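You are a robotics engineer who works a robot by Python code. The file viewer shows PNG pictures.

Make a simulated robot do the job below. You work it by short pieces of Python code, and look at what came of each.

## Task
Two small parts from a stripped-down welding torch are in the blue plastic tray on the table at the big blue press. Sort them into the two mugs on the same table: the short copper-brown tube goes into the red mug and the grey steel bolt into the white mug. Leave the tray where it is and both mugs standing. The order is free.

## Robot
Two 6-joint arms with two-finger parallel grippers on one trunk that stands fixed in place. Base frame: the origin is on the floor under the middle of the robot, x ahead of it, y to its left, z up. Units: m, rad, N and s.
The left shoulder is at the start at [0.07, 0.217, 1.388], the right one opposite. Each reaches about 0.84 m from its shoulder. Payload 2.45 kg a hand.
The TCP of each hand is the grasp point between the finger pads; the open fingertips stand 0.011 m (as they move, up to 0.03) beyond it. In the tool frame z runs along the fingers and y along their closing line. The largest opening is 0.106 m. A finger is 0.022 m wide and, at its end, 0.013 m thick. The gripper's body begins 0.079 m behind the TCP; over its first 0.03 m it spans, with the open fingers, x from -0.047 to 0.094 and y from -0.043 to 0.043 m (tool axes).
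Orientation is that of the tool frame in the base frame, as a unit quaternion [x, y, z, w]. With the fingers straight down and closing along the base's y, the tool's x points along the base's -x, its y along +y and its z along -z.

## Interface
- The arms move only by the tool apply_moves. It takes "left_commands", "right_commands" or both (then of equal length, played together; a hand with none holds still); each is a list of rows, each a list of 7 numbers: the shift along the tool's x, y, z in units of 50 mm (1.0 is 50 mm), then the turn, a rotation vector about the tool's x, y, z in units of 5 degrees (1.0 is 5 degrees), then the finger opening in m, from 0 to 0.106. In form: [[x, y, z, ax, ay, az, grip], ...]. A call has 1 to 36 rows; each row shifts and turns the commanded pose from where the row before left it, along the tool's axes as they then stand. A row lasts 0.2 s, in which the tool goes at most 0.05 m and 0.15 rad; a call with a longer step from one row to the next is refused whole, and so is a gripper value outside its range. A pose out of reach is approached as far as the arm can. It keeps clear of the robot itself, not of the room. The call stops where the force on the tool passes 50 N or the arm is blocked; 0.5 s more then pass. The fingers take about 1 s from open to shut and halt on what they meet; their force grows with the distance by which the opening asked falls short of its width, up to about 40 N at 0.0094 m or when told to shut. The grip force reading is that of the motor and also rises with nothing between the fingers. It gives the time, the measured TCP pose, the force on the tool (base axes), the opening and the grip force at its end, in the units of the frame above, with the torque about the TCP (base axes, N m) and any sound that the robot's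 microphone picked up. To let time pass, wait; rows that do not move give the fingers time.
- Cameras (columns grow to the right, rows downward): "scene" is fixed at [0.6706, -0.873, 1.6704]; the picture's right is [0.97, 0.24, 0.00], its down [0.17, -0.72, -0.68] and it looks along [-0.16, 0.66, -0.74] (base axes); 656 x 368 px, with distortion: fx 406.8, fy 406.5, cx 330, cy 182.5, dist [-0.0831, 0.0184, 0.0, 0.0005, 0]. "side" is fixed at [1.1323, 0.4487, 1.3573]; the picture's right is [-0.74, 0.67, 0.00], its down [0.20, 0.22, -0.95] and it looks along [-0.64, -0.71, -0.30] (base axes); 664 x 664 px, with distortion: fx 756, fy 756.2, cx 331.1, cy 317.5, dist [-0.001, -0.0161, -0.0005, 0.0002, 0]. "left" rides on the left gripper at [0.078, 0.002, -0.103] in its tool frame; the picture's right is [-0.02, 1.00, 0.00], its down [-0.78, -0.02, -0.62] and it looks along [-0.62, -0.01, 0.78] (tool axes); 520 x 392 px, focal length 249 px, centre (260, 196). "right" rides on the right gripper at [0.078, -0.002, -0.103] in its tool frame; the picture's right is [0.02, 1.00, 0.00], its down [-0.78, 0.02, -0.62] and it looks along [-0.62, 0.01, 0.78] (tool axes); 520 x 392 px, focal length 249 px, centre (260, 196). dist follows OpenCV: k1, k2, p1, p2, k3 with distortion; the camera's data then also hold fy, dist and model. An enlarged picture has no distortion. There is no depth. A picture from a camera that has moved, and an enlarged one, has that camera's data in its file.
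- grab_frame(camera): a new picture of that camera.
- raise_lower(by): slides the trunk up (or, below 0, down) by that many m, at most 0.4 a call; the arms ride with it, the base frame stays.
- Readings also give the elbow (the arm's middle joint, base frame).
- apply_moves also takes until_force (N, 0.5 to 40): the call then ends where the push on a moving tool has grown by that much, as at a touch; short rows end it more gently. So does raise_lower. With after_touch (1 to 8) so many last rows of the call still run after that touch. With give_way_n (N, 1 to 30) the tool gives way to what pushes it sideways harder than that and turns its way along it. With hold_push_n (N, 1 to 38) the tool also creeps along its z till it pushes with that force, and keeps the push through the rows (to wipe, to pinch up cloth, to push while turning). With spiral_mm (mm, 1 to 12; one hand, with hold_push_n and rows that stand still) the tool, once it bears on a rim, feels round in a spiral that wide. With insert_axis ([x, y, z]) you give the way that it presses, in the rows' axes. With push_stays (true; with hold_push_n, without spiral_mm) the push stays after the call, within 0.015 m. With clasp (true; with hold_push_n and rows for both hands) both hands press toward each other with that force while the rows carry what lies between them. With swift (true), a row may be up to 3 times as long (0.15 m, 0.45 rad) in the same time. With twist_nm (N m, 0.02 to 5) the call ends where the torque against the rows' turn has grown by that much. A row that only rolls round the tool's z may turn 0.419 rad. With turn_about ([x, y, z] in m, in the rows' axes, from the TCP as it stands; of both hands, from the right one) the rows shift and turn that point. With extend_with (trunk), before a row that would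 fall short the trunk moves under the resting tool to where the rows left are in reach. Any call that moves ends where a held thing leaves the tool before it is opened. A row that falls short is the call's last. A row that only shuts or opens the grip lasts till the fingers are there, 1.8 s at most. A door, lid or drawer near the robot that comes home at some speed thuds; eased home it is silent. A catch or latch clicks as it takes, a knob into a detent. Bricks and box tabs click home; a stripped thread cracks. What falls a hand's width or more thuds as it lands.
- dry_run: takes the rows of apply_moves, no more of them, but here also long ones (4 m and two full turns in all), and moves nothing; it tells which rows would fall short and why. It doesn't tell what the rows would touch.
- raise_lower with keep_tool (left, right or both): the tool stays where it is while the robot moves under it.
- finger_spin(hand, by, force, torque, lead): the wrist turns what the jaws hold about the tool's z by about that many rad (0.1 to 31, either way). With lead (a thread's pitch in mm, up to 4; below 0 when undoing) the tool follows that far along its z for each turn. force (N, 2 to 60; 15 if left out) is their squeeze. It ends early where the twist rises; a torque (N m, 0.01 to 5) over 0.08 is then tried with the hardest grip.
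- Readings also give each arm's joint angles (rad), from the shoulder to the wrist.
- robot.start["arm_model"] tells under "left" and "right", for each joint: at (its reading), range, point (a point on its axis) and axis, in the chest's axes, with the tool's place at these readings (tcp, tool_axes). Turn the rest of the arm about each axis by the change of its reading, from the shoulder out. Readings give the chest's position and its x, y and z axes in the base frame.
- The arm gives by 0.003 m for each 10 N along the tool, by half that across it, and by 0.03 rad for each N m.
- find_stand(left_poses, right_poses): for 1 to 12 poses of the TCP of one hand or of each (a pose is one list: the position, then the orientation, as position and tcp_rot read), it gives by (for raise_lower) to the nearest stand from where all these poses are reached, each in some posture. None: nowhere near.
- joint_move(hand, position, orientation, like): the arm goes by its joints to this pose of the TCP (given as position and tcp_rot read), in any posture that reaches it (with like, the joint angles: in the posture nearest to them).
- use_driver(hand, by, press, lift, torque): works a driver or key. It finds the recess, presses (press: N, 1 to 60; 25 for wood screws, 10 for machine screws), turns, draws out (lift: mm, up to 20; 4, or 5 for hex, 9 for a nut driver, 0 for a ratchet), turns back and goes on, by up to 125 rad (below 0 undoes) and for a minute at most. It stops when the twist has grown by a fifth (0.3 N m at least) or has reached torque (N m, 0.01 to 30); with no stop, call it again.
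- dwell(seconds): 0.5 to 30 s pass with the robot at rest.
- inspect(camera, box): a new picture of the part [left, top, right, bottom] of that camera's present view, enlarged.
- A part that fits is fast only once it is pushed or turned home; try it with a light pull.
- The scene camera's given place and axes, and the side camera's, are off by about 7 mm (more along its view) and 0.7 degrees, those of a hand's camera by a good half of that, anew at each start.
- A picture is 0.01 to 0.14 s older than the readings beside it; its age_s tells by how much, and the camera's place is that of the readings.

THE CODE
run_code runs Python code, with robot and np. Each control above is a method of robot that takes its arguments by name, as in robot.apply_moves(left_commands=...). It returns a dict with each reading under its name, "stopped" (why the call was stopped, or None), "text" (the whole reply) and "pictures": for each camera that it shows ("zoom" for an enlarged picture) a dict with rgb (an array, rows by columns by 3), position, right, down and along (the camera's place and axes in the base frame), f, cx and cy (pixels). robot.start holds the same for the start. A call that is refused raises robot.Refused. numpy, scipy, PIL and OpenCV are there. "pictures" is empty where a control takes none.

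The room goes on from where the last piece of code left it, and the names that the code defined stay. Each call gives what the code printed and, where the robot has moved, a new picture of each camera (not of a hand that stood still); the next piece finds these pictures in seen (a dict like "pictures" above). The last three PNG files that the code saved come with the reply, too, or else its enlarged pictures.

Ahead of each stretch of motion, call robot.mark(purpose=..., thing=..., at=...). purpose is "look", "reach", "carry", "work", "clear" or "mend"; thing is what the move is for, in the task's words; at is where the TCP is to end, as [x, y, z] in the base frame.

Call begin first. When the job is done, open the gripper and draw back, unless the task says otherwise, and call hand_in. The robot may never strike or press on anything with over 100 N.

Request:
begin()

```text
The code runs in /workdir/runs/start0.
time_s: 0.0
left_position: [0.6409, 0.2154, 1.0435]
left_tcp_rot: [0.0, 1.0, -0.001, 0.0]
left_ft_force: [0.6, 1.0, -0.2]
left_wrist_torque: [0.01, 0.03, 0.01]
left_width: 0.1059
left_finger_force: 0.0
left_joint angles: [0.871, 0.0, 0.0, 0.925, 0.0, -1.792, 0.0]
left_elbow: [0.3175, 0.2161, 1.2215]
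right_position: [0.3627, -0.353, 1.2858]
right_tcp_rot: [-0.001, 1.0, 0.0, 0.0]
right_ft_force: [0.1, 0.7, 0.2]
right_wrist_torque: [0.01, 0.01, 0.01]
right_width: 0.1062
right_finger_force: 0.1
right_joint angles: [0.319, 1.721, 0.0, 2.187, 1.876, -1.745, 0.618]
right_elbow: [0.085, -0.5122, 1.4404]
trunk travel left (down, up): [-0.861, 0.079]
chest position: [0.0046, -0.0014, 1.3883]
chest axes: [[1.0, -0.0004, -0.003], [0.0004, 1.0, 0.001], [0.003, -0.001, 1.0]]
at 0 s; pictures: scene, right, left, side
```

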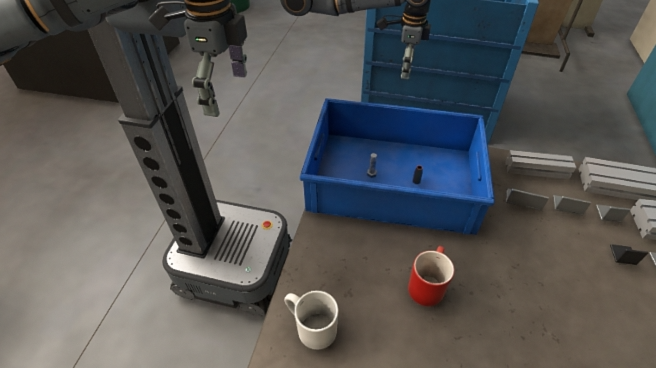

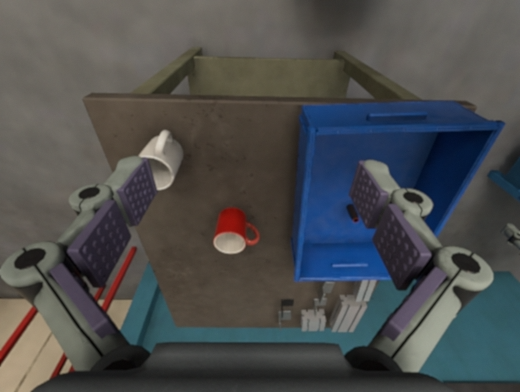

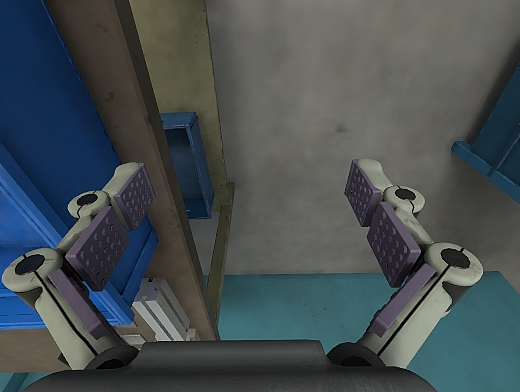

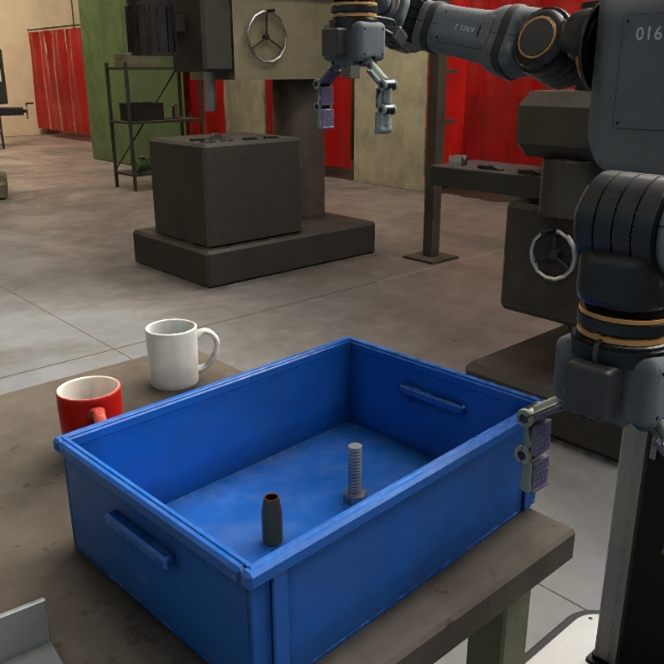

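```python
import json
for k,v in robot.start.items():
    if k not in('pictures','text'): print(k,v)
for c,p in robot.start['pictures'].items():
    print(c,{k:(v if k!='rgb' else v.shape) for k,v in p.items()})
z1=robot.inspect(camera='scene',box=[350,135,440,200])
z2=robot.inspect(camera='side',box=[240,425,390,565])
for z in (z1,z2):
    print({k:(v if k!='rgb' else v.shape) for k,v in z['pictures']['zoom'].items()})
```

```text
stopped None
time_s 0.0
left_position [0.6409, 0.2154, 1.0435]
left_tcp_rot [0.0, 1.0, -0.001, 0.0]
left_ft_force [0.6, 1.0, -0.2]
left_wrist_torque [0.01, 0.03, 0.01]
left_width 0.1059
left_finger_force 0.0
left_joint angles [0.871, 0.0, 0.0, 0.925, 0.0, -1.792, 0.0]
left_elbow [0.3175, 0.2161, 1.2215]
right_position [0.3627, -0.353, 1.2858]
right_tcp_rot [-0.001, 1.0, 0.0, 0.0]
right_ft_force [0.1, 0.7, 0.2]
right_wrist_torque [0.01, 0.01, 0.01]
right_width 0.1062
right_finger_force 0.1
right_joint angles [0.319, 1.721, 0.0, 2.187, 1.876, -1.745, 0.618]
right_elbow [0.085, -0.5122, 1.4404]
trunk travel left (down, up) [-0.861, 0.079]
chest position [0.0046, -0.0014, 1.3883]
chest axes [[1.0, -0.0004, -0.003], [0.0004, 1.0, 0.001], [0.003, -0.001, 1.0]]
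arm_model {'left': {'at': [0.87022, 0.00035, 0.0, 0.9245, 0.00052, -1.79298, 0.00052], 'range': [[-1.15192, 2.96706], [-0.40143, 2.56563], [0.0, 0.0], [0.03491, 2.51327], [-2.86234, 2.86234], [-2.00713, 0.95993], [-3.00197, 3.00197]], 'point': [[0.0659, 0.1491, 0.0005], [0.0659, 0.2181, 0.0004], [0.1343, 0.2181, -0.0569], [0.3129, 0.218, -0.1681], [0.4201, 0.2181, -0.1737], [0.6337, 0.2182, -0.1244], [0.634, 0.2181, -0.1794]], 'axis': [[0.0, -1.0, 0.001], [0.6424, 0.0008, 0.7663], [0.0, 0.0, 0.0], [0.0003, -1.0, 0.0007], [-0.9744, -0.0005, -0.2249], [0.0002, -1.0, 0.0013], [-0.0047, 0.0013, 1.0]], 'slides': [False, False, False, False, False, False, False], 'tcp': [0.6347, 0.2179, -0.3414], 'tool_axes': [[-1.0, -0.0007, -0.0047], [-0.0007, 1.0, -0.0013], [0.0047, -0.0013, -1.0]]}, 'right': {'at': [0.31905, 1.72107, 0.0, 2.18637, 1.87571, -1.74463, 0.61802], 'range': [[-1.15192, 2.96706], [-0.40143, 2.56563], [0.0, 0.0], [0.03491, 2.51327], [-2.86234, 2.86234], [-2.00713, 0.95993], [-3.00197, 3.00197]], 'point': [[0.0659, -0.1463, 0.0008], [0.0659, -0.2153, 0.0009], [0.0616, -0.3036, 0.0136], [0.0798, -0.5095, 0.0528], [0.1776, -0.4744, 0.0798], [0.3534, -0.3492, 0.1183], [0.3537, -0.3493, 0.0633]], 'axis': [[0.0, -1.0, 0.001], [-0.9486, -0.0003, -0.3165], [0.0, 0.0, 0.0], [-0.3129, 0.1506, 0.9378], [0.8018, 0.5711, 0.1759], [0.5795, -0.815, 0.0042], [0.0049, -0.0017, -1.0]], 'slides': [False, False, False, False, False, False, False], 'tcp': [0.3544, -0.3496, -0.0987], 'tool_axes': [[-1.0, -0.0001, -0.0049], [-0.0001, 1.0, -0.0017], [0.0049, -0.0017, -1.0]]}}
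scene {'position': array([ 0.6706, -0.873 ,  1.6704]), 'right': array([0.9716, 0.2367, 0.    ]), 'down': array([ 0.1743, -0.7156, -0.6764]), 'along': array([-0.1601,  0.6572, -0.7365]), 'f': 406.8, 'cx': 330.0, 'cy': 182.5, 'fy': 406.5, 'dist': array([-0.0831,  0.0184,  0.    ,  0.0005,  0.    ]), 'model': 'radial', 'age_s': 0.042, 'rgb': (368, 656, 3)}
right {'position': array([ 0.2838, -0.3539,  1.3895]), 'right': array([-0.0212,  0.9998, -0.001 ]), 'down': array([0.7832, 0.0172, 0.6216]), 'along': array([ 0.6214,  0.0125, -0.7834]), 'f': 249.4, 'cx': 260.0, 'cy': 196.0, 'age_s': 0.045, 'rgb': (392, 520, 3)}
left {'position': array([0.5637, 0.2179, 1.1458]), 'right': array([0.0211, 0.9998, 0.0014]), 'down': array([ 0.784 , -0.0174,  0.6205]), 'along': array([ 0.6204, -0.0121, -0.7842]), 'f': 249.4, 'cx': 260.0, 'cy': 196.0, 'age_s': 0.024, 'rgb': (392, 520, 3)}
side {'position': array([1.1323, 0.4487, 1.3573]), 'right': array([-0.7407,  0.6718,  0.    ]), 'down': array([ 0.2039,  0.2248, -0.9528]), 'along': array([-0.6402, -0.7058, -0.3035]), 'f': 756.0, 'cx': 331.1, 'cy': 317.5, 'fy': 756.2, 'dist': array([-0.001 , -0.0161, -0.0005,  0.0002,  0.    ]), 'model': 'radial', 'age_s': 0.026, 'rgb': (664, 664, 3)}
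{'position': array([ 0.6706, -0.873 ,  1.6704]), 'right': array([0.9716, 0.2367, 0.    ]), 'down': array([ 0.1743, -0.7156, -0.6764]), 'along': array([-0.1601,  0.6572, -0.7365]), 'f': 2317.8, 'cx': -44.4, 'cy': 272.6, 'age_s': 0.042, 'rgb': (373, 656, 3)}
{'position': array([1.1323, 0.4487, 1.3573]), 'right': array([-0.7407,  0.6718,  0.    ]), 'down': array([ 0.2039,  0.2248, -0.9528]), 'along': array([-0.6402, -0.7058, -0.3035]), 'f': 3345.5, 'cx': 403.2, 'cy': -454.0, 'age_s': 0.026, 'rgb': (664, 664, 3)}
at 0 s; pictures: 002_zoom.png, 003_zoom.png
```

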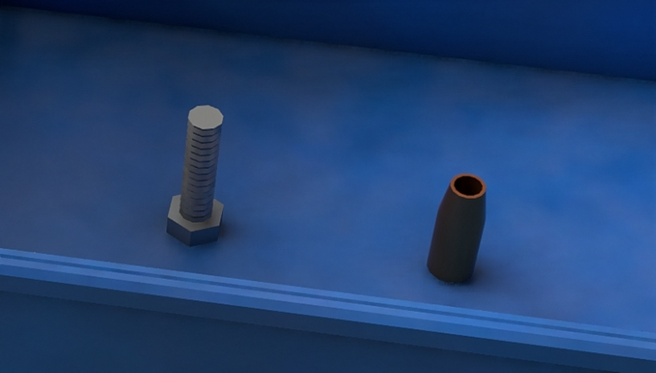

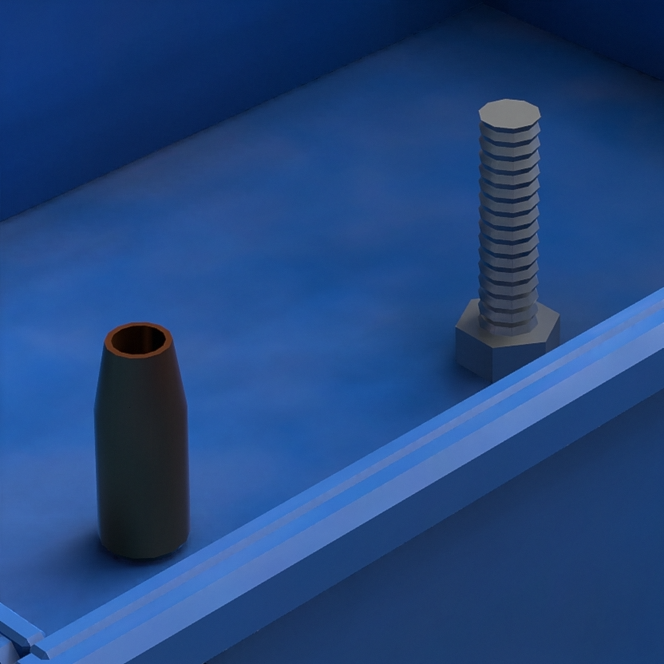

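```python
import cv2
from PIL import Image
def ray(p,u,v):
    fy=p.get('fy',p['f'])
    if 'dist' in p and p['dist'] is not None:
        K=np.array([[p['f'],0,p['cx']],[0,fy,p['cy']],[0,0,1]])
        x,y=cv2.undistortPoints(np.array([[[u,v]]],float),K,np.array(p['dist'],float))[0,0]
    else: x,y=(u-p['cx'])/p['f'],(v-p['cy'])/fy
    d=p['along']+x*p['right']+y*p['down']
    return np.array(p['position']),d/np.linalg.norm(d)
def tri(*rs):
    A=np.zeros((3,3));b=np.zeros(3)
    for o,d in rs:
        M=np.eye(3)-np.outer(d,d);A+=M;b+=M@o
    x=np.linalg.solve(A,b)
    return x,[round(float(np.linalg.norm(np.cross(x-o,d))),4) for o,d in rs]
def proj(p,X):
    v=np.array(X)-p['position'];z=v@p['along'];x=v@p['right']/z;y=v@p['down']/z
    fy=p.get('fy',p['f'])
    if 'dist' in p:
        k1,k2,p1,p2,k3=p['dist'];r2=x*x+y*y;s=1+k1*r2+k2*r2*r2+k3*r2**3
        x,y=x*s+2*p1*x*y+p2*(r2+2*x*x),y*s+p1*(r2+2*y*y)+2*p2*x*y
    return np.array([p['cx']+p['f']*x,p['cy']+fy*y])
def onz(r,z):
    o,d=r;return o+d*(z-o[2])/d[2]
Z1=z1['pictures']['zoom'];Z2=z2['pictures']['zoom']
print('bolt top',tri(ray(Z1,205.5,117),ray(Z2,509.5,113)))
print('tube top',tri(ray(Z1,468,186),ray(Z2,138,339)))
print('tube bot',tri(ray(Z1,451,266),ray(Z2,143,537)))
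print('bolt headtop',tri(ray(Z1,196,212),ray(Z2,508,323)))
z3=robot.inspect(camera='scene',box=[270,230,470,360])
z4=robot.inspect(camera='side',box=[40,290,240,490])
z5=robot.inspect(camera='right',box=[120,110,320,270])
Z3,Z4,Z5=[z['pictures']['zoom'] for z in (z3,z4,z5)]
```

```text
bolt top (array([ 0.59592667, -0.10984316,  0.95416752]), [0.0063, 0.0063])
tube top (array([ 0.71588211, -0.11050648,  0.93760257]), [0.0052, 0.0052])
tube bot (array([ 0.71657262, -0.10975877,  0.88427801]), [0.0052, 0.0052])
bolt headtop (array([ 0.59601317, -0.10992192,  0.89299854]), [0.0066, 0.0066])
at 0 s; pictures: 004_zoom.png, 005_zoom.png, 006_zoom.png
```

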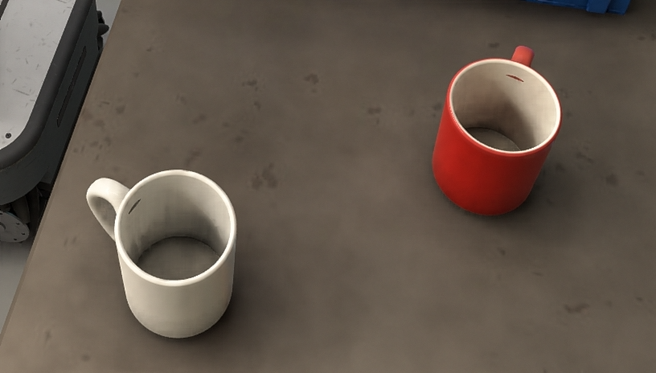

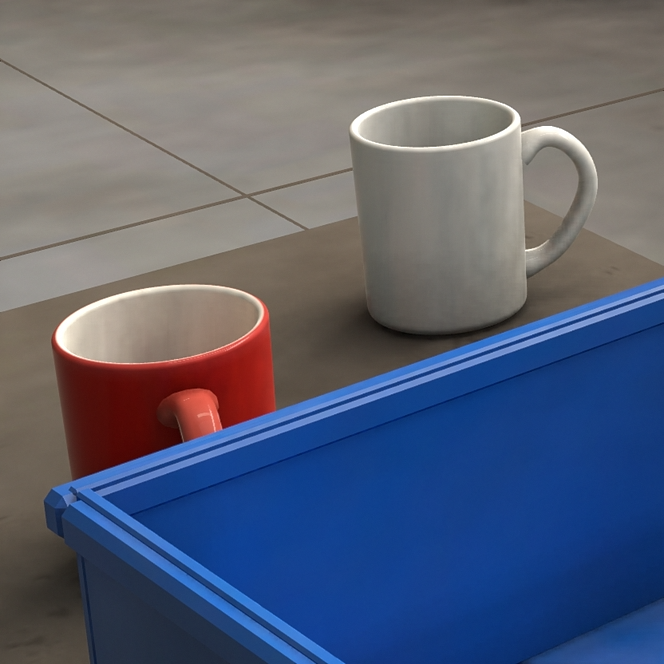

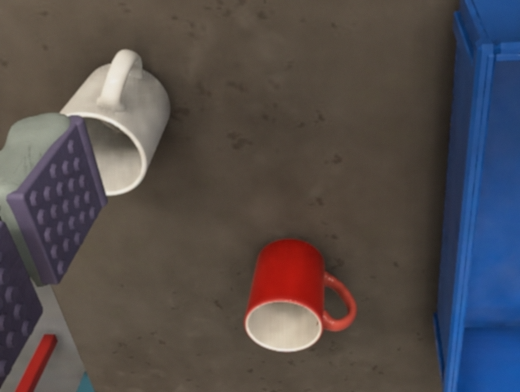

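```python
print('white rim',tri(ray(Z3,176,227.5),ray(Z4,435,124)),tri(ray(Z3,176,227.5),ray(Z4,435,124),ray(Z5,101,155)))
print('red rim',tri(ray(Z3,505,106.5),ray(Z4,160.5,325)),tri(ray(Z3,505,106.5),ray(Z4,160.5,325),ray(Z5,283.5,326)))
z6=robot.inspect(camera='right',box=[280,90,520,300])
z7=robot.inspect(camera='scene',box=[290,85,510,245])
z8=robot.inspect(camera='right',box=[325,180,385,240])
Z6,Z7,Z8=[z['pictures']['zoom'] for z in (z6,z7,z8)]
```

```text
white rim (array([ 0.56457996, -0.56311141,  0.97801889]), [0.007, 0.007]) (array([ 0.56352132, -0.56050993,  0.97494798]), [0.008, 0.0072, 0.0045])
red rim (array([ 0.76656943, -0.42417311,  0.97735603]), [0.005, 0.005]) (array([ 0.76635225, -0.42205994,  0.97571377]), [0.0059, 0.0048, 0.0028])
at 0 s; pictures: 007_zoom.png, 008_zoom.png, 009_zoom.png
```

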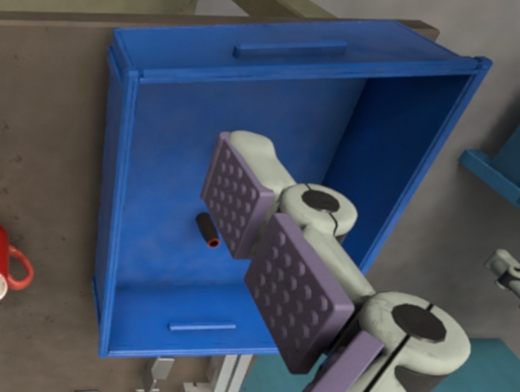

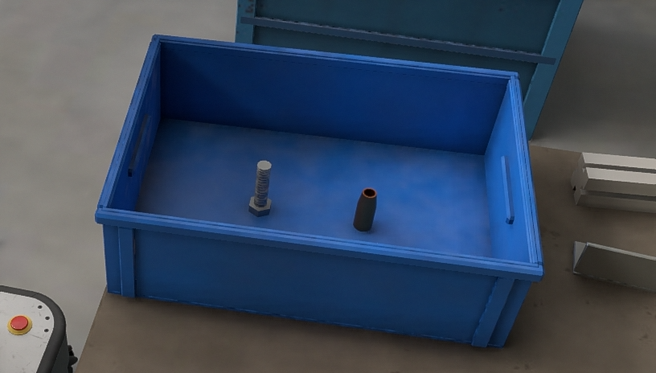

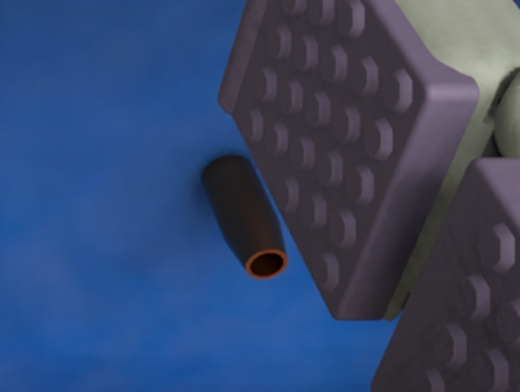

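```python
S=robot.start['pictures']
print('tube',tri(ray(Z1,468,186),ray(Z2,138,339),ray(Z8,266.5,263.5)))
# tray corners (top)
obs={
 'c_near_right':[('scene',Z7,98,211),('side',S['side'],349,338),('right',Z6,130,72)],
 'c_far_right':[('scene',Z7,541,268),('side',S['side'],56,438),('right',Z6,102,355)],
 'c_near_left':[('scene',Z7,154,36),('right',Z6,489,61)],
 'c_far_left':[('scene',Z7,517,73),('side',S['side'],248,574)],
 'tube':[('scene',Z1,468,186),('side',Z2,138,339),('right',Z8,266.5,263.5)],
 'bolt':[('scene',Z1,205.5,117),('side',Z2,509.5,113)],
 'tubebot':[('scene',Z1,451,266),('side',Z2,143,537)],
 'white':[('scene',Z3,176,227.5),('side',Z4,435,124),('right',Z5,101,155)],
 'red':[('scene',Z3,505,106.5),('side',Z4,160.5,325),('right',Z5,283.5,326)],
}
for k,o in obs.items(): print(k,tri(*[ray(p,u,v) for c,p,u,v in o]))
z9=robot.inspect(camera='scene',box=[370,10,450,90])
z10=robot.inspect(camera='side',box=[300,40,410,150])
z11=robot.inspect(camera='scene',box=[170,25,270,125])
```

```text
tube (array([ 0.71576699, -0.10764772,  0.9375534 ]), [0.0066, 0.0044, 0.0032])
c_near_right (array([ 0.45054163, -0.26959634,  1.00679447]), [0.0075, 0.0056, 0.0038])
c_far_right (array([ 0.87631239, -0.24700351,  1.00788162]), [0.0034, 0.003, 0.0036])
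c_near_left (array([0.43510776, 0.04819158, 0.98894559]), [0.0037, 0.0037])
c_far_left (array([0.86011028, 0.05287066, 1.00465586]), [0.0028, 0.0028])
tube (array([ 0.71576699, -0.10764772,  0.9375534 ]), [0.0066, 0.0044, 0.0032])
bolt (array([ 0.59592667, -0.10984316,  0.95416752]), [0.0063, 0.0063])
tubebot (array([ 0.71657262, -0.10975877,  0.88427801]), [0.0052, 0.0052])
white (array([ 0.56352132, -0.56050993,  0.97494798]), [0.008, 0.0072, 0.0045])
red (array([ 0.76635225, -0.42205994,  0.97571377]), [0.0059, 0.0048, 0.0028])
at 0 s; pictures: 010_zoom.png, 011_zoom.png, 012_zoom.png
```

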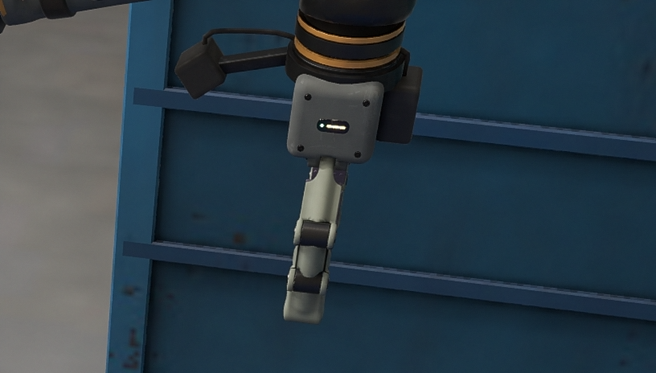

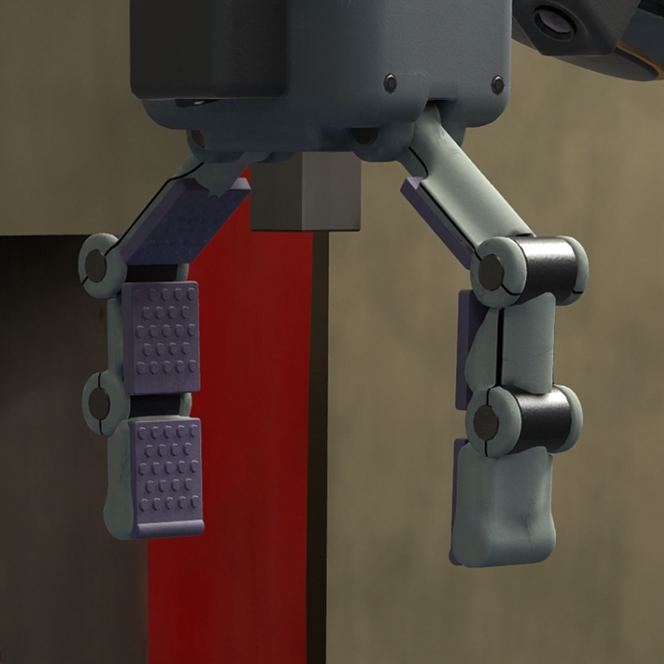

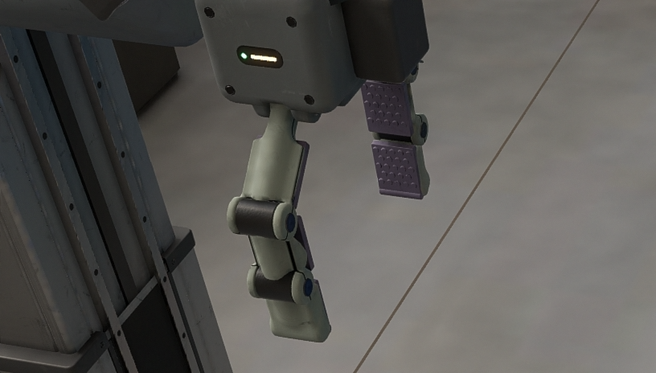

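```python
from scipy.spatial.transform import Rotation as Rot
from scipy.optimize import least_squares
Z9,Z10,Z11=[z['pictures']['zoom'] for z in (z9,z10,z11)]
known=[('side',Z10,170,536,[0.3627,-0.406,1.2748]),('scene',Z11,401,196,[0.3627,-0.300,1.2748]),
       ('scene',Z11,298,339,[0.3627,-0.418,1.2758]),('side',Z10,511,565,[0.3627,-0.288,1.2758]),('scene',Z9,301,321,[0.6409,0.1504,1.0335])]
for c,p,u,v,X in known: print(c,proj(p,X),(u,v))
def adj(p,e):
    q=dict(p);R=Rot.from_rotvec(e[3:]).as_matrix()
    q['position']=p['position']+e[:3]
    for k in('right','down','along'):q[k]=R@p[k]
    return q
cams=['scene','side','right'];names=list(obs)
def res(x):
    E={c:x[6*i:6*i+6] for i,c in enumerate(cams)};P=x[18:].reshape(-1,3);r=[]
    for c in cams:
        s=0.6 if c=='right' else 1
        r+=list(E[c][:3]/(0.005*s))+list(E[c][3:]/(0.008*s))
    def rr(c,p,u,v,X,s):
        o,d=ray(adj(p,E[c]),u,v);return list(np.cross(np.array(X)-o,d)/s)
    for n,X in zip(names,P):
        for c,p,u,v in obs[n]: r+=rr(c,p,u,v,X,0.004 if n.startswith('c_') else 0.001)
    for c,p,u,v,X in known: r+=rr(c,p,u,v,X,0.002)
    return np.array(r)
x0=np.r_[np.zeros(18),np.concatenate([tri(*[ray(p,u,v) for c,p,u,v in obs[n]])[0] for n in names])]
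sol=least_squares(res,x0);print(sol.cost)
E={c:sol.x[6*i:6*i+6] for i,c in enumerate(cams)};print({c:E[c].round(4) for c in E})
PT=dict(zip(names,sol.x[18:].reshape(-1,3)))
for n in PT: print(n,PT[n].round(4))
def dist(p,X):return (np.array(X)-p['position'])@p['along']
print('bolt dia',61/Z2['f']*dist(Z2,PT['bolt']),'head',104/Z2['f']*dist(Z2,PT['bolt']),'tube dia',93/Z2['f']*dist(Z2,PT['tube']),68/Z2['f']*dist(Z2,PT['tube']))
print('mug',171/Z4['f']*dist(Z4,PT['white']),219/Z4['f']*dist(Z4,PT['red']))
print('white bottom',tri(ray(adj(Z3,E['scene']),180,289),ray(adj(Z4,E['side']),446,300)))
print('bolt head top',tri(ray(adj(Z1,E['scene']),196,212),ray(adj(Z2,E['side']),508,323)))
```

```text
side [170.72242114 573.60656362] (170, 536)
scene [397.65176761 180.94571804] (401, 196)
scene [293.11598577 323.33648926] (298, 339)
side [518.17310775 597.39786952] (511, 565)
scene [302.50695069 302.14414326] (301, 321)
5.154883489510685
{'scene': array([-0.0041, -0.0004, -0.0005,  0.0085,  0.0053, -0.0059]), 'side': array([-0.0002,  0.0034,  0.0007,  0.0034, -0.0077,  0.0017]), 'right': array([ 0.0011,  0.001 ,  0.0006,  0.0006, -0.0002,  0.0018])}
c_near_right [ 0.451  -0.2647  1.0052]
c_far_right [ 0.8776 -0.2419  1.0068]
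c_near_left [0.4338 0.0445 1.0005]
c_far_left [0.8624 0.0617 1.0059]
tube [ 0.7172 -0.1017  0.9368]
bolt [ 0.5969 -0.1016  0.9533]
tubebot [ 0.7179 -0.1011  0.8835]
white [ 0.5635 -0.5564  0.9726]
red [ 0.767  -0.4175  0.9738]
bolt dia 0.01556641401787211 head 0.026539459964896712 tube dia 0.021734301617667953 0.015891747419370113
mug 0.08127612224769802 0.08409394120554912
white bottom (array([ 0.5639297 , -0.55889714,  0.88136182]), [0.001, 0.001])
bolt head top (array([ 0.59706513, -0.10145835,  0.89213329]), [0.0002, 0.0002])
at 0 s; pictures: none, as the robot has not moved
```

```python
AM=robot.start['arm_model']['right']
def fk(q,chest):
    R=np.eye(3);t=np.zeros(3);pts=[]
    for i in range(7):
        a=np.array(AM['axis'][i]);p=np.array(AM['point'][i])
        pts.append(R@p+t)
        if np.linalg.norm(a)<.5: continue
        Ri=Rot.from_rotvec(a/np.linalg.norm(a)*(q[i]-AM['at'][i])).as_matrix()
        t=R@(p-Ri@p)+t;R=R@Ri
    C=np.array(robot.start['chest axes']).T
    return C@(R@np.array(AM['tcp'])+t)+chest, C@R@np.array(AM['tool_axes']).T,[C@p+chest for p in pts]
ch0=np.array(robot.start['chest position']);q0=np.array(robot.start['right_joint angles'])
print(fk(q0,ch0)[:2])
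idx=[0,1,3,4,5,6];lo=np.array(AM['range'])[idx,0];hi=np.array(AM['range'])[idx,1]
def ik(P,R,chest,qi):
    def f(x):
        q=np.zeros(7);q[idx]=x;p,r,_=fk(q,chest)
        return np.r_[p-P,0.2*Rot.from_matrix(r@R.T).as_rotvec()]
    s=least_squares(f,np.clip(np.array(qi)[idx],lo+1e-3,hi-1e-3),bounds=(lo,hi));q=np.zeros(7);q[idx]=s.x
    return q,np.linalg.norm(s.fun)
RD=np.diag([-1.,1,-1])
def ori(az,tilt): return (Rot.from_euler('z',az,degrees=True)*Rot.from_euler('y',-tilt,degrees=True)).as_matrix()@RD
print(ori(0,30)[:,2])
ch=ch0-[0,0,0.18]
for n,P,R in [('bolt',[0.597,-0.1016,0.958],ori(0,0)),('bolt up',[0.597,-0.1016,1.11],ori(0,0)),('white up',[0.5635,-0.5564,1.08],ori(0,0)),('white',[0.5635,-0.5564,0.96],ori(0,0)),
   ('tube',[0.707,-0.1016,0.935],ori(0,30)),('tube up',[0.707,-0.1016,1.09],ori(0,30)),('red up',[0.76,-0.415,1.05],ori(-16,30)),('red',[0.76,-0.415,0.97],ori(-16,30))]:
    q,e=ik(np.array(P),R,ch,[1.2,0,0,1,0,-1.6,0]);print(n,q.round(2),round(e,4),fk(q,ch)[2][3].round(3))
def rows_between(P0,R0,poses,grips):
    rows=[];P=np.array(P0);R=R0
    for (P1,R1),g in zip(poses,grips):
        d=R.T@(np.array(P1)-P)/0.05;w=np.degrees(Rot.from_matrix(R.T@R1).as_rotvec())/5
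        rows.append([float(x) for x in (*d,*w,g)]);P=np.array(P1);R=R1
    return rows
P0=np.array(robot.start['right_position']);R0=Rot.from_quat(robot.start['right_tcp_rot']).as_matrix()
print(robot.dry_run(right_commands=rows_between(P0,R0,[([0.597,-0.1016,1.21],ori(0,0))],[0.06]))['text'])
# table edges
sa=adj(S['side'],E['side']);sc=adj(S['scene'],E['scene'])
print('table corner',onz(ray(sa,574,531),0.877),onz(ray(sa,385,660),0.877),onz(ray(S['left'],108,0),0.877),onz(ray(S['left'],208,330),0.877))
```

```text
(array([ 0.35835161, -0.35089364,  1.28810663]), array([[-1.00001569e+00, -3.88899860e-04,  1.28839057e-03],
       [-3.78617488e-04,  1.00000163e+00, -8.11406767e-04],
       [-1.28865040e-03, -8.10208568e-04, -1.00001729e+00]]))
[ 0.5        0.        -0.8660254]
bolt [ 0.83 -0.28  0.    1.22 -0.23 -2.01  0.1 ] 0.0199 [ 0.302 -0.134  1.038]
bolt up [ 1.75 -0.21  0.    0.03  0.04 -1.96  0.22] 0.0479 [ 0.351 -0.154  1.291]
white up [ 1.37  0.63  0.    0.6   0.13 -2.01 -0.57] 0.0036 [ 0.312 -0.392  1.189]
white [ 1.03  0.66  0.    0.74  0.33 -1.85 -0.49] 0.0 [ 0.288 -0.399  1.114]
tube [ 0.77 -0.26  0.    1.19 -0.25 -1.45  0.1 ] 0.0 [ 0.293 -0.14   1.024]
tube up [ 1.06 -0.26  0.    1.2  -0.23 -1.75  0.1 ] 0.0 [ 0.335 -0.139  1.093]
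red up [ 1.3   0.29  0.    0.6   0.07 -1.38  0.02] 0.0 [ 0.352 -0.303  1.16 ]
red [ 1.17  0.29  0.    0.58  0.1  -1.24  0.03] 0.0 [ 0.344 -0.303  1.125]
right hand would fall short: row 1 (row 1: joint 2 at its end (1 is at the shoulder); short by 0.284 m and 0.0 rad; no clear posture reaches the last pose from here; it does with the tool turned by [0.367, -0.367, 0.0] rad about the base axes; with extend_with the robot looks for a place from which the rows are in reach)
table corner [0.45647621 0.09945719 0.877     ] [0.74725882 0.09284708 0.877     ] [0.56188482 0.08953654 0.877     ] [1.18175941 0.08090459 0.877     ]
at 0 s; pictures: scene, side
```

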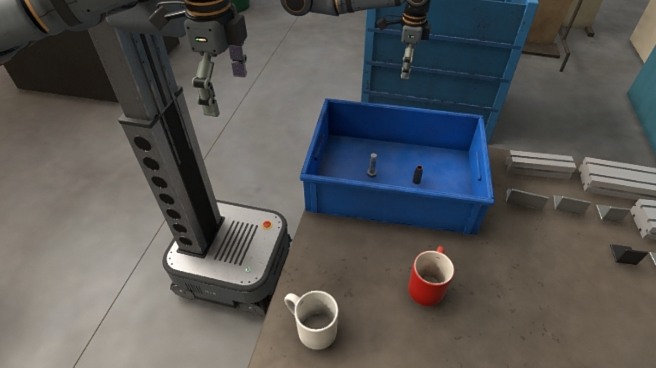

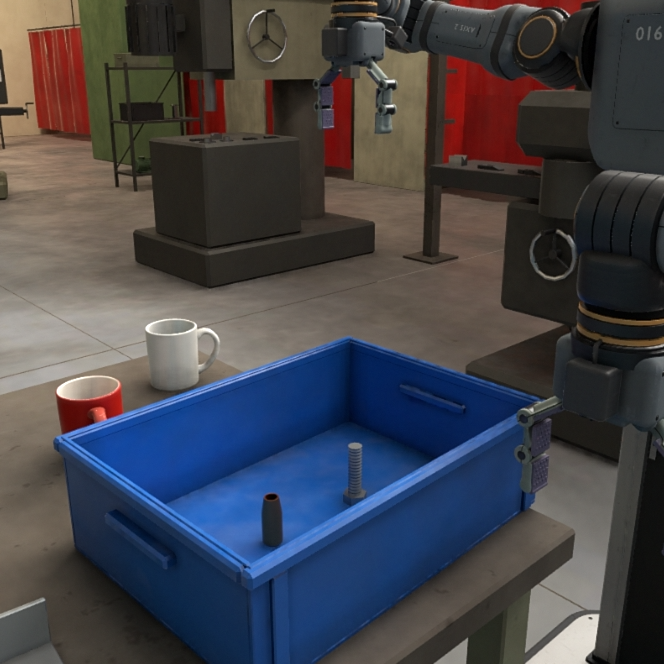

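```python
for t in (8,10,12):
  print('tilt',t)
  for n,P,R in [('bolt',[0.594,-0.1016,0.958],ori(0,t)),('bolt up',[0.585,-0.1016,1.10],ori(0,t)),('wall',[0.585,-0.26,1.115],ori(-10,t)),('white up',[0.561,-0.555,1.08],ori(-33,t)),('white',[0.561,-0.555,0.955],ori(-33,t))]:
    q,e=ik(np.array(P),R,ch0,[1.2,0,0,1,0,-1.6,0]);print(' ',n,q.round(2),round(e,4),fk(q,ch0)[2][3].round(3))
for t in (28,30,32):
  print('tilt',t)
  for n,P,R in [('tube',[0.707,-0.1016,0.935],ori(0,t)),('tube up',[0.707,-0.1016,1.09],ori(0,t)),('red up',[0.76,-0.415,1.12],ori(-16,t))]:
    q,e=ik(np.array(P),R,ch0,[1.2,0,0,1,0,-1.6,0]);print(' ',n,q.round(2),round(e,4),fk(q,ch0)[2][3].round(3))
qa,e=ik(np.array([0.575,-0.1016,1.07]),ori(0,10),ch0,[1.2,0,0,1,0,-1.6,0]);print(qa,e)
for s in np.linspace(0,1,11):
    p,r,pts=fk(q0+(qa-q0)*s,ch0);print(round(s,1),p.round(3),r[:,2].round(2),pts[3].round(2))
def pose(P,R):return [float(x) for x in (*P,*Rot.from_matrix(R).as_quat())]
print(robot.find_stand(right_poses=[pose([0.575,-0.1016,1.07],ori(0,10)),pose([0.594,-0.1016,0.958],ori(0,10)),pose([0.585,-0.26,1.115],ori(-10,10)),pose([0.561,-0.555,0.955],ori(-33,10)),pose([0.707,-0.1016,0.935],ori(0,30))])['text'])
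for t in (26,28,30,32,34):
    print(t,robot.find_stand(right_poses=[pose([0.76,-0.415,0.97],ori(-16,t)),pose([0.76,-0.415,1.04],ori(-16,t))])['text'])
```

```text
tilt 8
  bolt [ 0.54 -0.26  0.    1.16 -0.24 -1.57  0.1 ] 0.0 [ 0.243 -0.141  1.157]
  bolt up [ 0.64 -0.32  0.    1.45 -0.3  -1.95  0.04] 0.0 [ 0.262 -0.123  1.179]
  wall [ 0.64  0.11  0.    1.53  0.09 -2.01  0.16] 0.0065 [ 0.27  -0.251  1.169]
  white up [ 0.73  0.7   0.    0.99  0.49 -1.69  0.2 ] 0.0 [ 0.244 -0.409  1.239]
  white [ 0.73  0.6   0.    0.65  0.42 -1.34  0.11] 0.0 [ 0.257 -0.384  1.225]
tilt 10
  bolt [ 0.51 -0.27  0.    1.2  -0.25 -1.55  0.09] 0.0 [ 0.235 -0.139  1.152]
  bolt up [ 0.61 -0.33  0.    1.49 -0.32 -1.93  0.03] 0.0 [ 0.255 -0.12   1.175]
  wall [ 0.62  0.11  0.    1.56  0.08 -2.01  0.16] 0.0016 [ 0.267 -0.25   1.166]
  white up [ 0.69  0.72  0.    1.05  0.51 -1.66  0.22] 0.0 [ 0.236 -0.412  1.234]
  white [ 0.67  0.61  0.    0.73  0.44 -1.33  0.14] 0.0 [ 0.245 -0.386  1.215]
tilt 12
  bolt [ 0.48 -0.27  0.    1.24 -0.26 -1.52  0.09] 0.0 [ 0.228 -0.137  1.147]
  bolt up [ 0.58 -0.34  0.    1.53 -0.34 -1.9   0.02] 0.0 [ 0.249 -0.116  1.171]
  wall [ 0.6   0.11  0.    1.6   0.07 -1.99  0.16] 0.0 [ 0.262 -0.25   1.162]
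  white up [ 0.64  0.73  0.    1.1   0.53 -1.64  0.25] 0.0 [ 0.227 -0.416  1.23 ]
  white [ 0.62  0.62  0.    0.8   0.46 -1.32  0.17] 0.0 [ 0.235 -0.389  1.208]
tilt 28
  tube [ 0.77 -0.2   0.    0.65 -0.24 -0.95  0.2 ] 0.0 [ 0.295 -0.157  1.2  ]
  tube up [ 0.78 -0.25  0.    1.12 -0.24 -1.42  0.11] 0.0 [ 0.294 -0.143  1.204]
  red up [ 1.24  0.28  0.    0.36  0.08 -1.13  0.02] 0.0 [ 0.351 -0.3    1.325]
tilt 30
  tube [ 0.73 -0.21  0.    0.71 -0.25 -0.93  0.2 ] 0.0 [ 0.287 -0.156  1.192]
  tube up [ 0.75 -0.26  0.    1.16 -0.25 -1.39  0.1 ] 0.0 [ 0.287 -0.141  1.197]
  red up [ 1.15  0.29  0.    0.52  0.1  -1.16  0.03] 0.0 [ 0.343 -0.301  1.3  ]
tilt 32
  tube [ 0.69 -0.21  0.    0.75 -0.26 -0.91  0.19] 0.0 [ 0.279 -0.155  1.184]
  tube up [ 0.72 -0.26  0.    1.19 -0.27 -1.36  0.1 ] 0.0 [ 0.281 -0.139  1.191]
  red up [ 1.09  0.29  0.    0.62  0.11 -1.17  0.04] 0.0 [ 0.337 -0.303  1.283]
[ 0.53051915 -0.33940764  0.          1.51032297 -0.33251347 -1.86969254
  0.0205796 ] 1.2435735553040334e-08
0.0 [ 0.358 -0.351  1.288] [ 0. -0. -1.] [ 0.08 -0.51  1.44]
0.1 [ 0.405 -0.365  1.272] [ 0.14  0.03 -0.99] [ 0.1  -0.51  1.38]
0.2 [ 0.447 -0.375  1.253] [ 0.24  0.05 -0.97] [ 0.13 -0.5   1.33]
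0.3 [ 0.485 -0.379  1.228] [ 0.32  0.06 -0.95] [ 0.15 -0.48  1.28]
0.4 [ 0.518 -0.373  1.198] [ 0.37  0.06 -0.93] [ 0.17 -0.45  1.23]
0.5 [ 0.545 -0.356  1.165] [ 0.38  0.05 -0.92] [ 0.19 -0.41  1.19]
0.6 [ 0.566 -0.327  1.132] [ 0.37  0.05 -0.93] [ 0.21 -0.36  1.16]
0.7 [ 0.58  -0.285  1.102] [ 0.33  0.04 -0.94] [ 0.23 -0.3   1.15]
0.8 [ 0.586 -0.232  1.08 ] [ 0.28  0.03 -0.96] [ 0.24 -0.24  1.14]
0.9 [ 0.584 -0.169  1.068] [ 0.23  0.02 -0.97] [ 0.24 -0.18  1.15]
1.0 [ 0.575 -0.102  1.07 ] [ 0.17 -0.   -0.98] [ 0.24 -0.12  1.16]
by: None
26 by: None
28 by: None
30 by: None
32 by: None
34 by: None
at 0 s; pictures: scene, side
```

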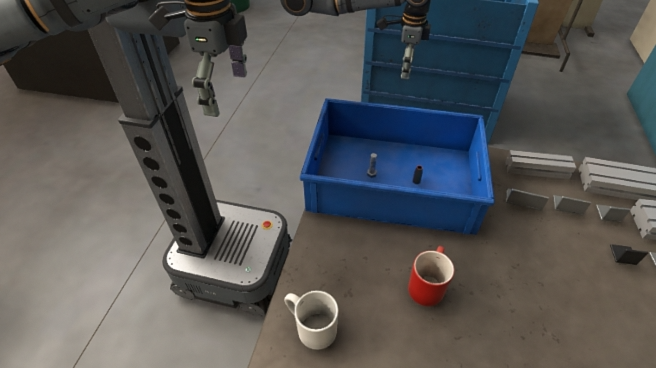

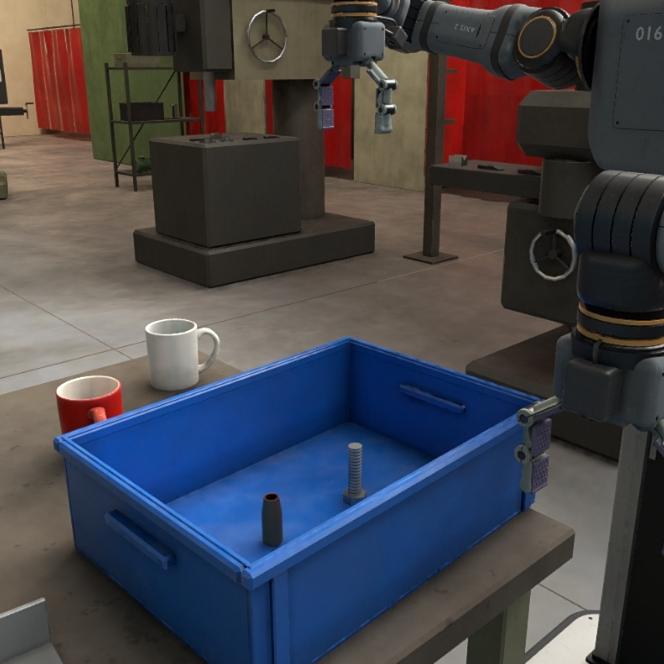

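```python
def fs(*pr): return robot.find_stand(right_poses=[pose(P,R) for P,R in pr])['text']
for n,P,R in [('pre',[0.575,-0.1016,1.07],ori(0,10)),('bolt',[0.594,-0.1016,0.958],ori(0,10)),('wall',[0.585,-0.26,1.115],ori(-10,10)),('wall18',[0.585,-0.26,1.11],ori(-10,18)),('white',[0.561,-0.555,0.955],ori(-33,10)),('tube',[0.707,-0.1016,0.935],ori(0,30)),('tube35',[0.707,-0.1016,0.935],ori(0,35))]:
    print(n,fs((P,R)))
for t in (30,33,36,39,42,45,50):
    print(t,fs(([0.76,-0.415,0.97],ori(-16,t))),fs(([0.76,-0.415,1.15],ori(-16,t))))
for t in (27,30,33,36):
    print(t,robot.dry_run(right_commands=rows_between(P0,R0,[([0.76,-0.415,1.14],ori(-16,t))],[0.06]))['text'])
print(robot.dry_run(right_commands=rows_between(P0,R0,[([0.575,-0.1016,1.07],ori(0,10))],[0.06]))['text'])
```

```text
pre by: None
bolt by: None
wall by: 0.0
wall18 by: 0.0
white by: -0.2
tube by: -0.2
tube35 by: -0.2
30 by: None by: None
33 by: None by: None
36 by: None by: -0.1
39 by: -0.2 by: 0.0
42 by: -0.2 by: 0.0
45 by: -0.2 by: -0.1
50 by: -0.3 by: -0.1
27 right hand would fall short: row 1 (row 1: joint 2 at its end (1 is at the shoulder); short by 0.236 m and 0.297 rad; another posture of the arm reaches the last pose; with extend_with the robot looks for a place from which the rows are in reach)
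30 right hand would fall short: row 1 (row 1: joint 2 at its end (1 is at the shoulder); short by 0.228 m and 0.314 rad; another posture of the arm reaches the last pose; with extend_with the robot looks for a place from which the rows are in reach)
33 right hand would fall short: row 1 (row 1: joint 2 at its end (1 is at the shoulder); short by 0.221 m and 0.314 rad; another posture of the arm reaches the last pose; with extend_with the robot looks for a place from which the rows are in reach)
36 right hand would fall short: row 1 (row 1: joint 2 at its end (1 is at the shoulder); short by 0.214 m and 0.332 rad; another posture of the arm reaches the last pose; with extend_with the robot looks for a place from which the rows are in reach)
right hand would fall short: row 1 (row 1: joint 2 at its end (1 is at the shoulder); short by 0.303 m and 0.14 rad; no clear posture reaches the last pose from here; it does with the tool turned by [0.175, 0.192, 0.035] rad about the base axes; with extend_with the robot looks for a place from which the rows are in reach)
at 0 s; pictures: scene, side
```

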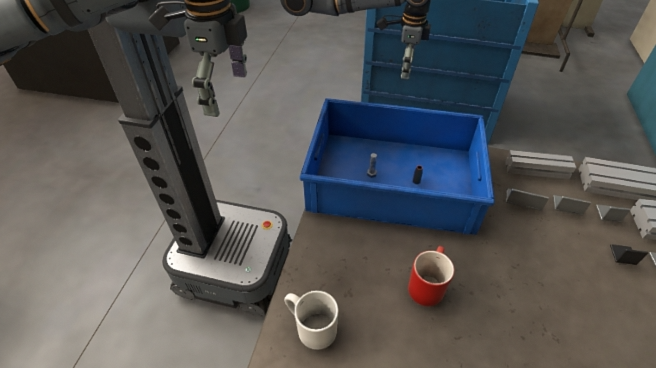

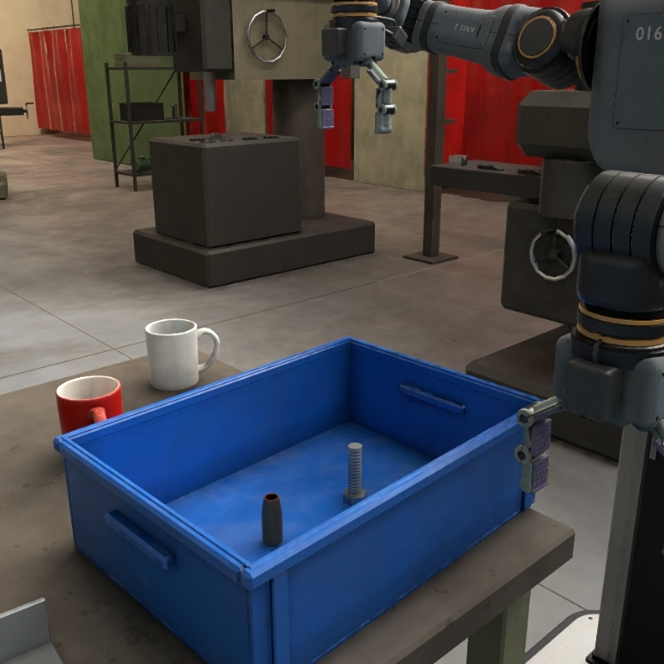

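```python
def chk(P,R):
    t=robot.dry_run(right_commands=rows_between(P0,R0,[(P,R)],[0.06]))['text']
    q,e=ik(np.array(P),R,ch0,[1.2,0,0,1,0,-1.6,0])
    return ('OK ' if 'another posture of the arm reaches' in t or 'fall short' not in t else 'no '+t[t.find('rad;')+4:t.find('; with extend')]),q.round(2),round(e,4)
for az,t in [(0,10),(12,10),(30,10),(45,10),(60,10),(30,15),(45,15)]:
    for z in (0.958,1.03,1.09):
        R=ori(az,t);P=np.array([0.597,-0.1016,z-0.018])-0.018*R[:,2]
        print(az,t,z,*chk(P,R))
for az,t in [(0,28),(10,28),(20,28)]:
    for z in (0.935,1.09):
        R=ori(az,t);P=np.array([0.7175,-0.1015,z-0.018])-0.018*R[:,2]
        print('tube',az,t,z,*chk(P,R))
for t in (24,25,26,27,28):
    for z in (1.12,1.16,1.19):
        print('red',t,z,*chk([0.76,-0.415,z],ori(-16,t)))
```

```text
0 10 0.958 no  no clear posture reaches the last pose from here; it does with the tool turned by [0.175, 0.192, 0.035] rad about the base axes [ 0.5  -0.27  0.    1.2  -0.25 -1.55  0.09] 0.0
0 10 1.03 no  no clear posture reaches the last pose from here; it does with the tool turned by [0.0, 0.262, 0.0] rad about the base axes [ 0.55 -0.3   0.    1.36 -0.28 -1.74  0.06] 0.0
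0 10 1.09 no  no clear posture reaches the last pose from here; it does with the tool turned by [0.175, 0.192, 0.035] rad about the base axes [ 0.62 -0.32  0.    1.43 -0.3  -1.89  0.04] 0.0
12 10 0.958 no  no clear posture reaches the last pose from here; it does with the tool turned by [0.14, 0.227, 0.035] rad about the base axes [ 0.5  -0.25  0.    1.21 -0.2  -1.55 -0.12] 0.0
12 10 1.03 no  no clear posture reaches the last pose from here; it does with the tool turned by [-0.052, 0.262, 0.0] rad about the base axes [ 0.55 -0.28  0.    1.36 -0.22 -1.75 -0.14] 0.0
12 10 1.09 no  no clear posture reaches the last pose from here; it does with the tool turned by [0.244, 0.052, 0.052] rad about the base axes [ 0.62 -0.29  0.    1.44 -0.24 -1.9  -0.15] 0.0
30 10 0.958 OK  [ 0.52 -0.22  0.    1.2  -0.12 -1.57 -0.44] 0.0
30 10 1.03 no  the last pose is in reach with the trunk moved by -0.05 m [ 0.56 -0.24  0.    1.35 -0.14 -1.76 -0.45] 0.0
30 10 1.09 OK  [ 0.64 -0.26  0.    1.43 -0.15 -1.91 -0.45] 0.0
45 10 0.958 OK  [ 0.54 -0.19  0.    1.17 -0.05 -1.58 -0.7 ] 0.0
45 10 1.03 OK  [ 0.58 -0.22  0.    1.32 -0.07 -1.78 -0.7 ] 0.0
45 10 1.09 OK  [ 0.66 -0.23  0.    1.4  -0.08 -1.93 -0.69] 0.0
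60 10 0.958 OK  [ 0.57 -0.17  0.    1.12 -0.   -1.6  -0.96] 0.0
60 10 1.03 OK  [ 0.61 -0.19  0.    1.28 -0.02 -1.8  -0.95] 0.0
60 10 1.09 OK  [ 0.68 -0.2   0.    1.36 -0.02 -1.95 -0.93] 0.0
30 15 0.958 no  the last pose is in reach with the trunk moved by 0.05 m [ 0.45 -0.21  0.    1.3  -0.07 -1.51 -0.46] 0.0
30 15 1.03 no  the last pose is in reach with the trunk moved by -0.1 m [ 0.5  -0.23  0.    1.45 -0.1  -1.71 -0.46] 0.0
30 15 1.09 no  the last pose is in reach with the trunk moved by -0.05 m [ 0.57 -0.25  0.    1.52 -0.11 -1.86 -0.46] 0.0
45 15 0.958 OK  [ 0.48 -0.17  0.    1.25  0.02 -1.54 -0.72] 0.0
45 15 1.03 OK  [ 0.53 -0.19  0.    1.41  0.   -1.74 -0.7 ] 0.0
45 15 1.09 OK  [ 0.6  -0.21  0.    1.48 -0.   -1.89 -0.69] 0.0
tube 0 28 0.935 OK  [ 0.79 -0.2   0.    0.61 -0.24 -0.93  0.2 ] 0.0
tube 0 28 1.09 OK  [ 0.78 -0.25  0.    1.1  -0.24 -1.41  0.11] 0.0
tube 10 28 0.935 OK  [ 0.78 -0.17  0.    0.64 -0.1  -0.94 -0.05] 0.0
tube 10 28 1.09 OK  [ 0.78 -0.21  0.    1.11 -0.12 -1.41 -0.08] 0.0
tube 20 28 0.935 OK  [ 0.8  -0.13  0.    0.61  0.04 -0.94 -0.29] 0.0
tube 20 28 1.09 OK  [ 0.79 -0.17  0.    1.1   0.   -1.43 -0.26] 0.0
red 24 1.12 no  no clear posture reaches the last pose from here; it does with the tool turned by [-0.14, -0.506, 0.0] rad about the base axes [ 1.35  0.28  0.    0.19  0.06 -1.1   0.01] 0.0076
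red 24 1.16 no  no clear posture reaches the last pose from here; it does with the tool turned by [-0.14, -0.506, 0.0] rad about the base axes [ 1.41  0.28  0.    0.19  0.04 -1.17  0.  ] 0.0052
red 24 1.19 no  no clear posture reaches the last pose from here; it does with the tool turned by [-0.07, -0.244, 0.0] rad about the base axes [ 1.46  0.28  0.    0.19  0.03 -1.22  0.  ] 0.0046
red 25 1.12 no  the last pose is in reach with the trunk moved by -0.05 m [ 1.35  0.28  0.    0.19  0.06 -1.09  0.01] 0.0053
red 25 1.16 OK  [ 1.41  0.28  0.    0.19  0.04 -1.16  0.  ] 0.0028
red 25 1.19 OK  [ 1.46  0.28  0.    0.19  0.03 -1.21  0.  ] 0.0022
red 26 1.12 OK  [ 1.34  0.28  0.    0.19  0.06 -1.08  0.01] 0.0029
red 26 1.16 OK  [ 1.41  0.28  0.    0.19  0.04 -1.15  0.  ] 0.0004
red 26 1.19 OK  [ 1.42  0.28  0.    0.26  0.04 -1.24  0.  ] 0.0
red 27 1.12 OK  [ 1.34  0.28  0.    0.19  0.06 -1.07  0.01] 0.0006
red 27 1.16 OK  [ 1.31  0.28  0.    0.38  0.07 -1.22  0.01] 0.0
red 27 1.19 OK  [ 1.34  0.29  0.    0.41  0.06 -1.29  0.01] 0.0
red 28 1.12 OK  [ 1.24  0.28  0.    0.36  0.08 -1.13  0.02] 0.0
red 28 1.16 OK  [ 1.25  0.29  0.    0.47  0.08 -1.25  0.02] 0.0
red 28 1.19 OK  [ 1.29  0.29  0.    0.49  0.07 -1.31  0.02] 0.0
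at 0 s; pictures: scene, side
```

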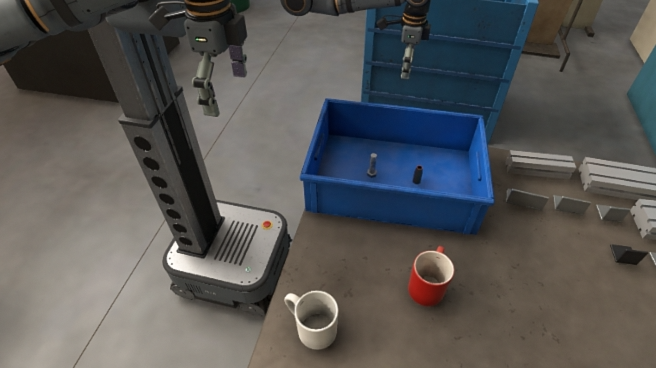

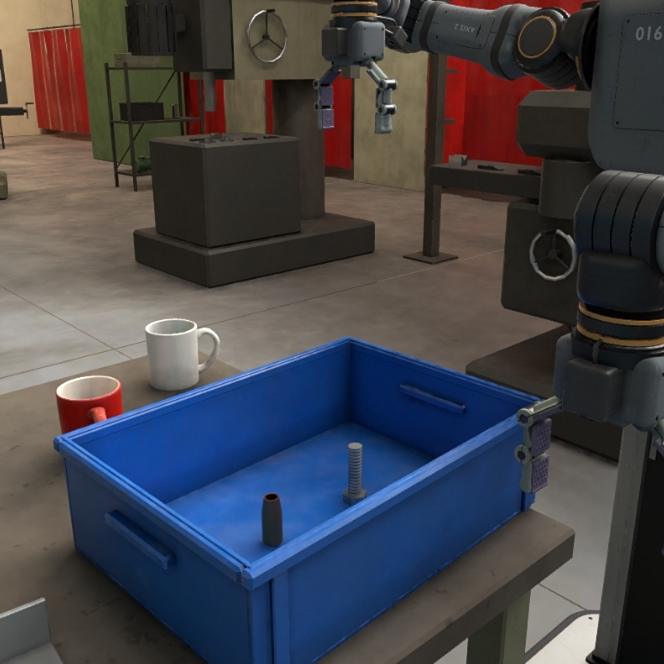

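```python
RB=ori(55,12)
GB=np.array([0.597,-0.1016,0.942])-0.017*RB[:,2]
pre=GB-0.11*RB[:,2]
qa,e=ik(pre,RB,ch0,[0.6,-0.2,0,1.3,0,-1.8,-0.9]);print(pre,qa.round(2),e,chk(pre,RB)[0])
zmin=9
for s in np.linspace(0,1,21):
    p,r,pts=fk(q0+(qa-q0)*s,ch0)
    zmin=min(zmin,*[(p+r@np.array(v))[2] for v in ([0,.066,.011],[0,-.066,.011],[.1,0,-.079])])
print('lowest',zmin)
assert zmin>1.04 and chk(pre,RB)[0].startswith('OK')
robot.mark(purpose='reach',thing='grey steel bolt',at=[float(x) for x in GB])
r=robot.joint_move(hand='right',position=[float(x) for x in pre],orientation=[float(x) for x in Rot.from_matrix(RB).as_quat()],like=[float(x) for x in qa])
print(r['text'])
```

```text
[ 0.58185484 -0.12322953  1.06622475] [ 0.58 -0.16  0.    1.46  0.03 -1.91 -0.87] 2.6771946851479357e-11 OK 
lowest 1.0554648949483383
time_s: 4.6
left_position: [0.6405, 0.217, 1.0432]
left_tcp_rot: [0.0, 1.0, -0.001, 0.0]
left_ft_force: [0.9, 0.4, -1.0]
left_wrist_torque: [0.0, 0.03, -0.04]
left_width: 0.1059
left_finger_force: 0.0
left_joint angles: [0.867, 0.0, 0.0, 0.93, -0.002, -1.798, 0.0]
left_elbow: [0.3138, 0.2165, 1.2167]
right_position: [0.5814, -0.1241, 1.0658]
right_tcp_rot: [-0.458, 0.883, 0.048, 0.093]
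right_ft_force: [-0.4, -0.4, -0.5]
right_wrist_torque: [0.02, 0.02, -0.02]
right_width: 0.1062
right_finger_force: 0.1
right_joint angles: [0.567, -0.159, 0.0, 1.491, 0.028, -1.927, -0.871]
right_elbow: [0.2523, -0.1713, 1.1572]
trunk travel left (down, up): [-0.861, 0.079]
chest position: [0.0055, 0.0009, 1.3875]
chest axes: [[1.0, 0.0, -0.0039], [0.0, 1.0, -0.0002], [0.0039, 0.0002, 1.0]]
at 5 s; pictures: scene, right, side
```

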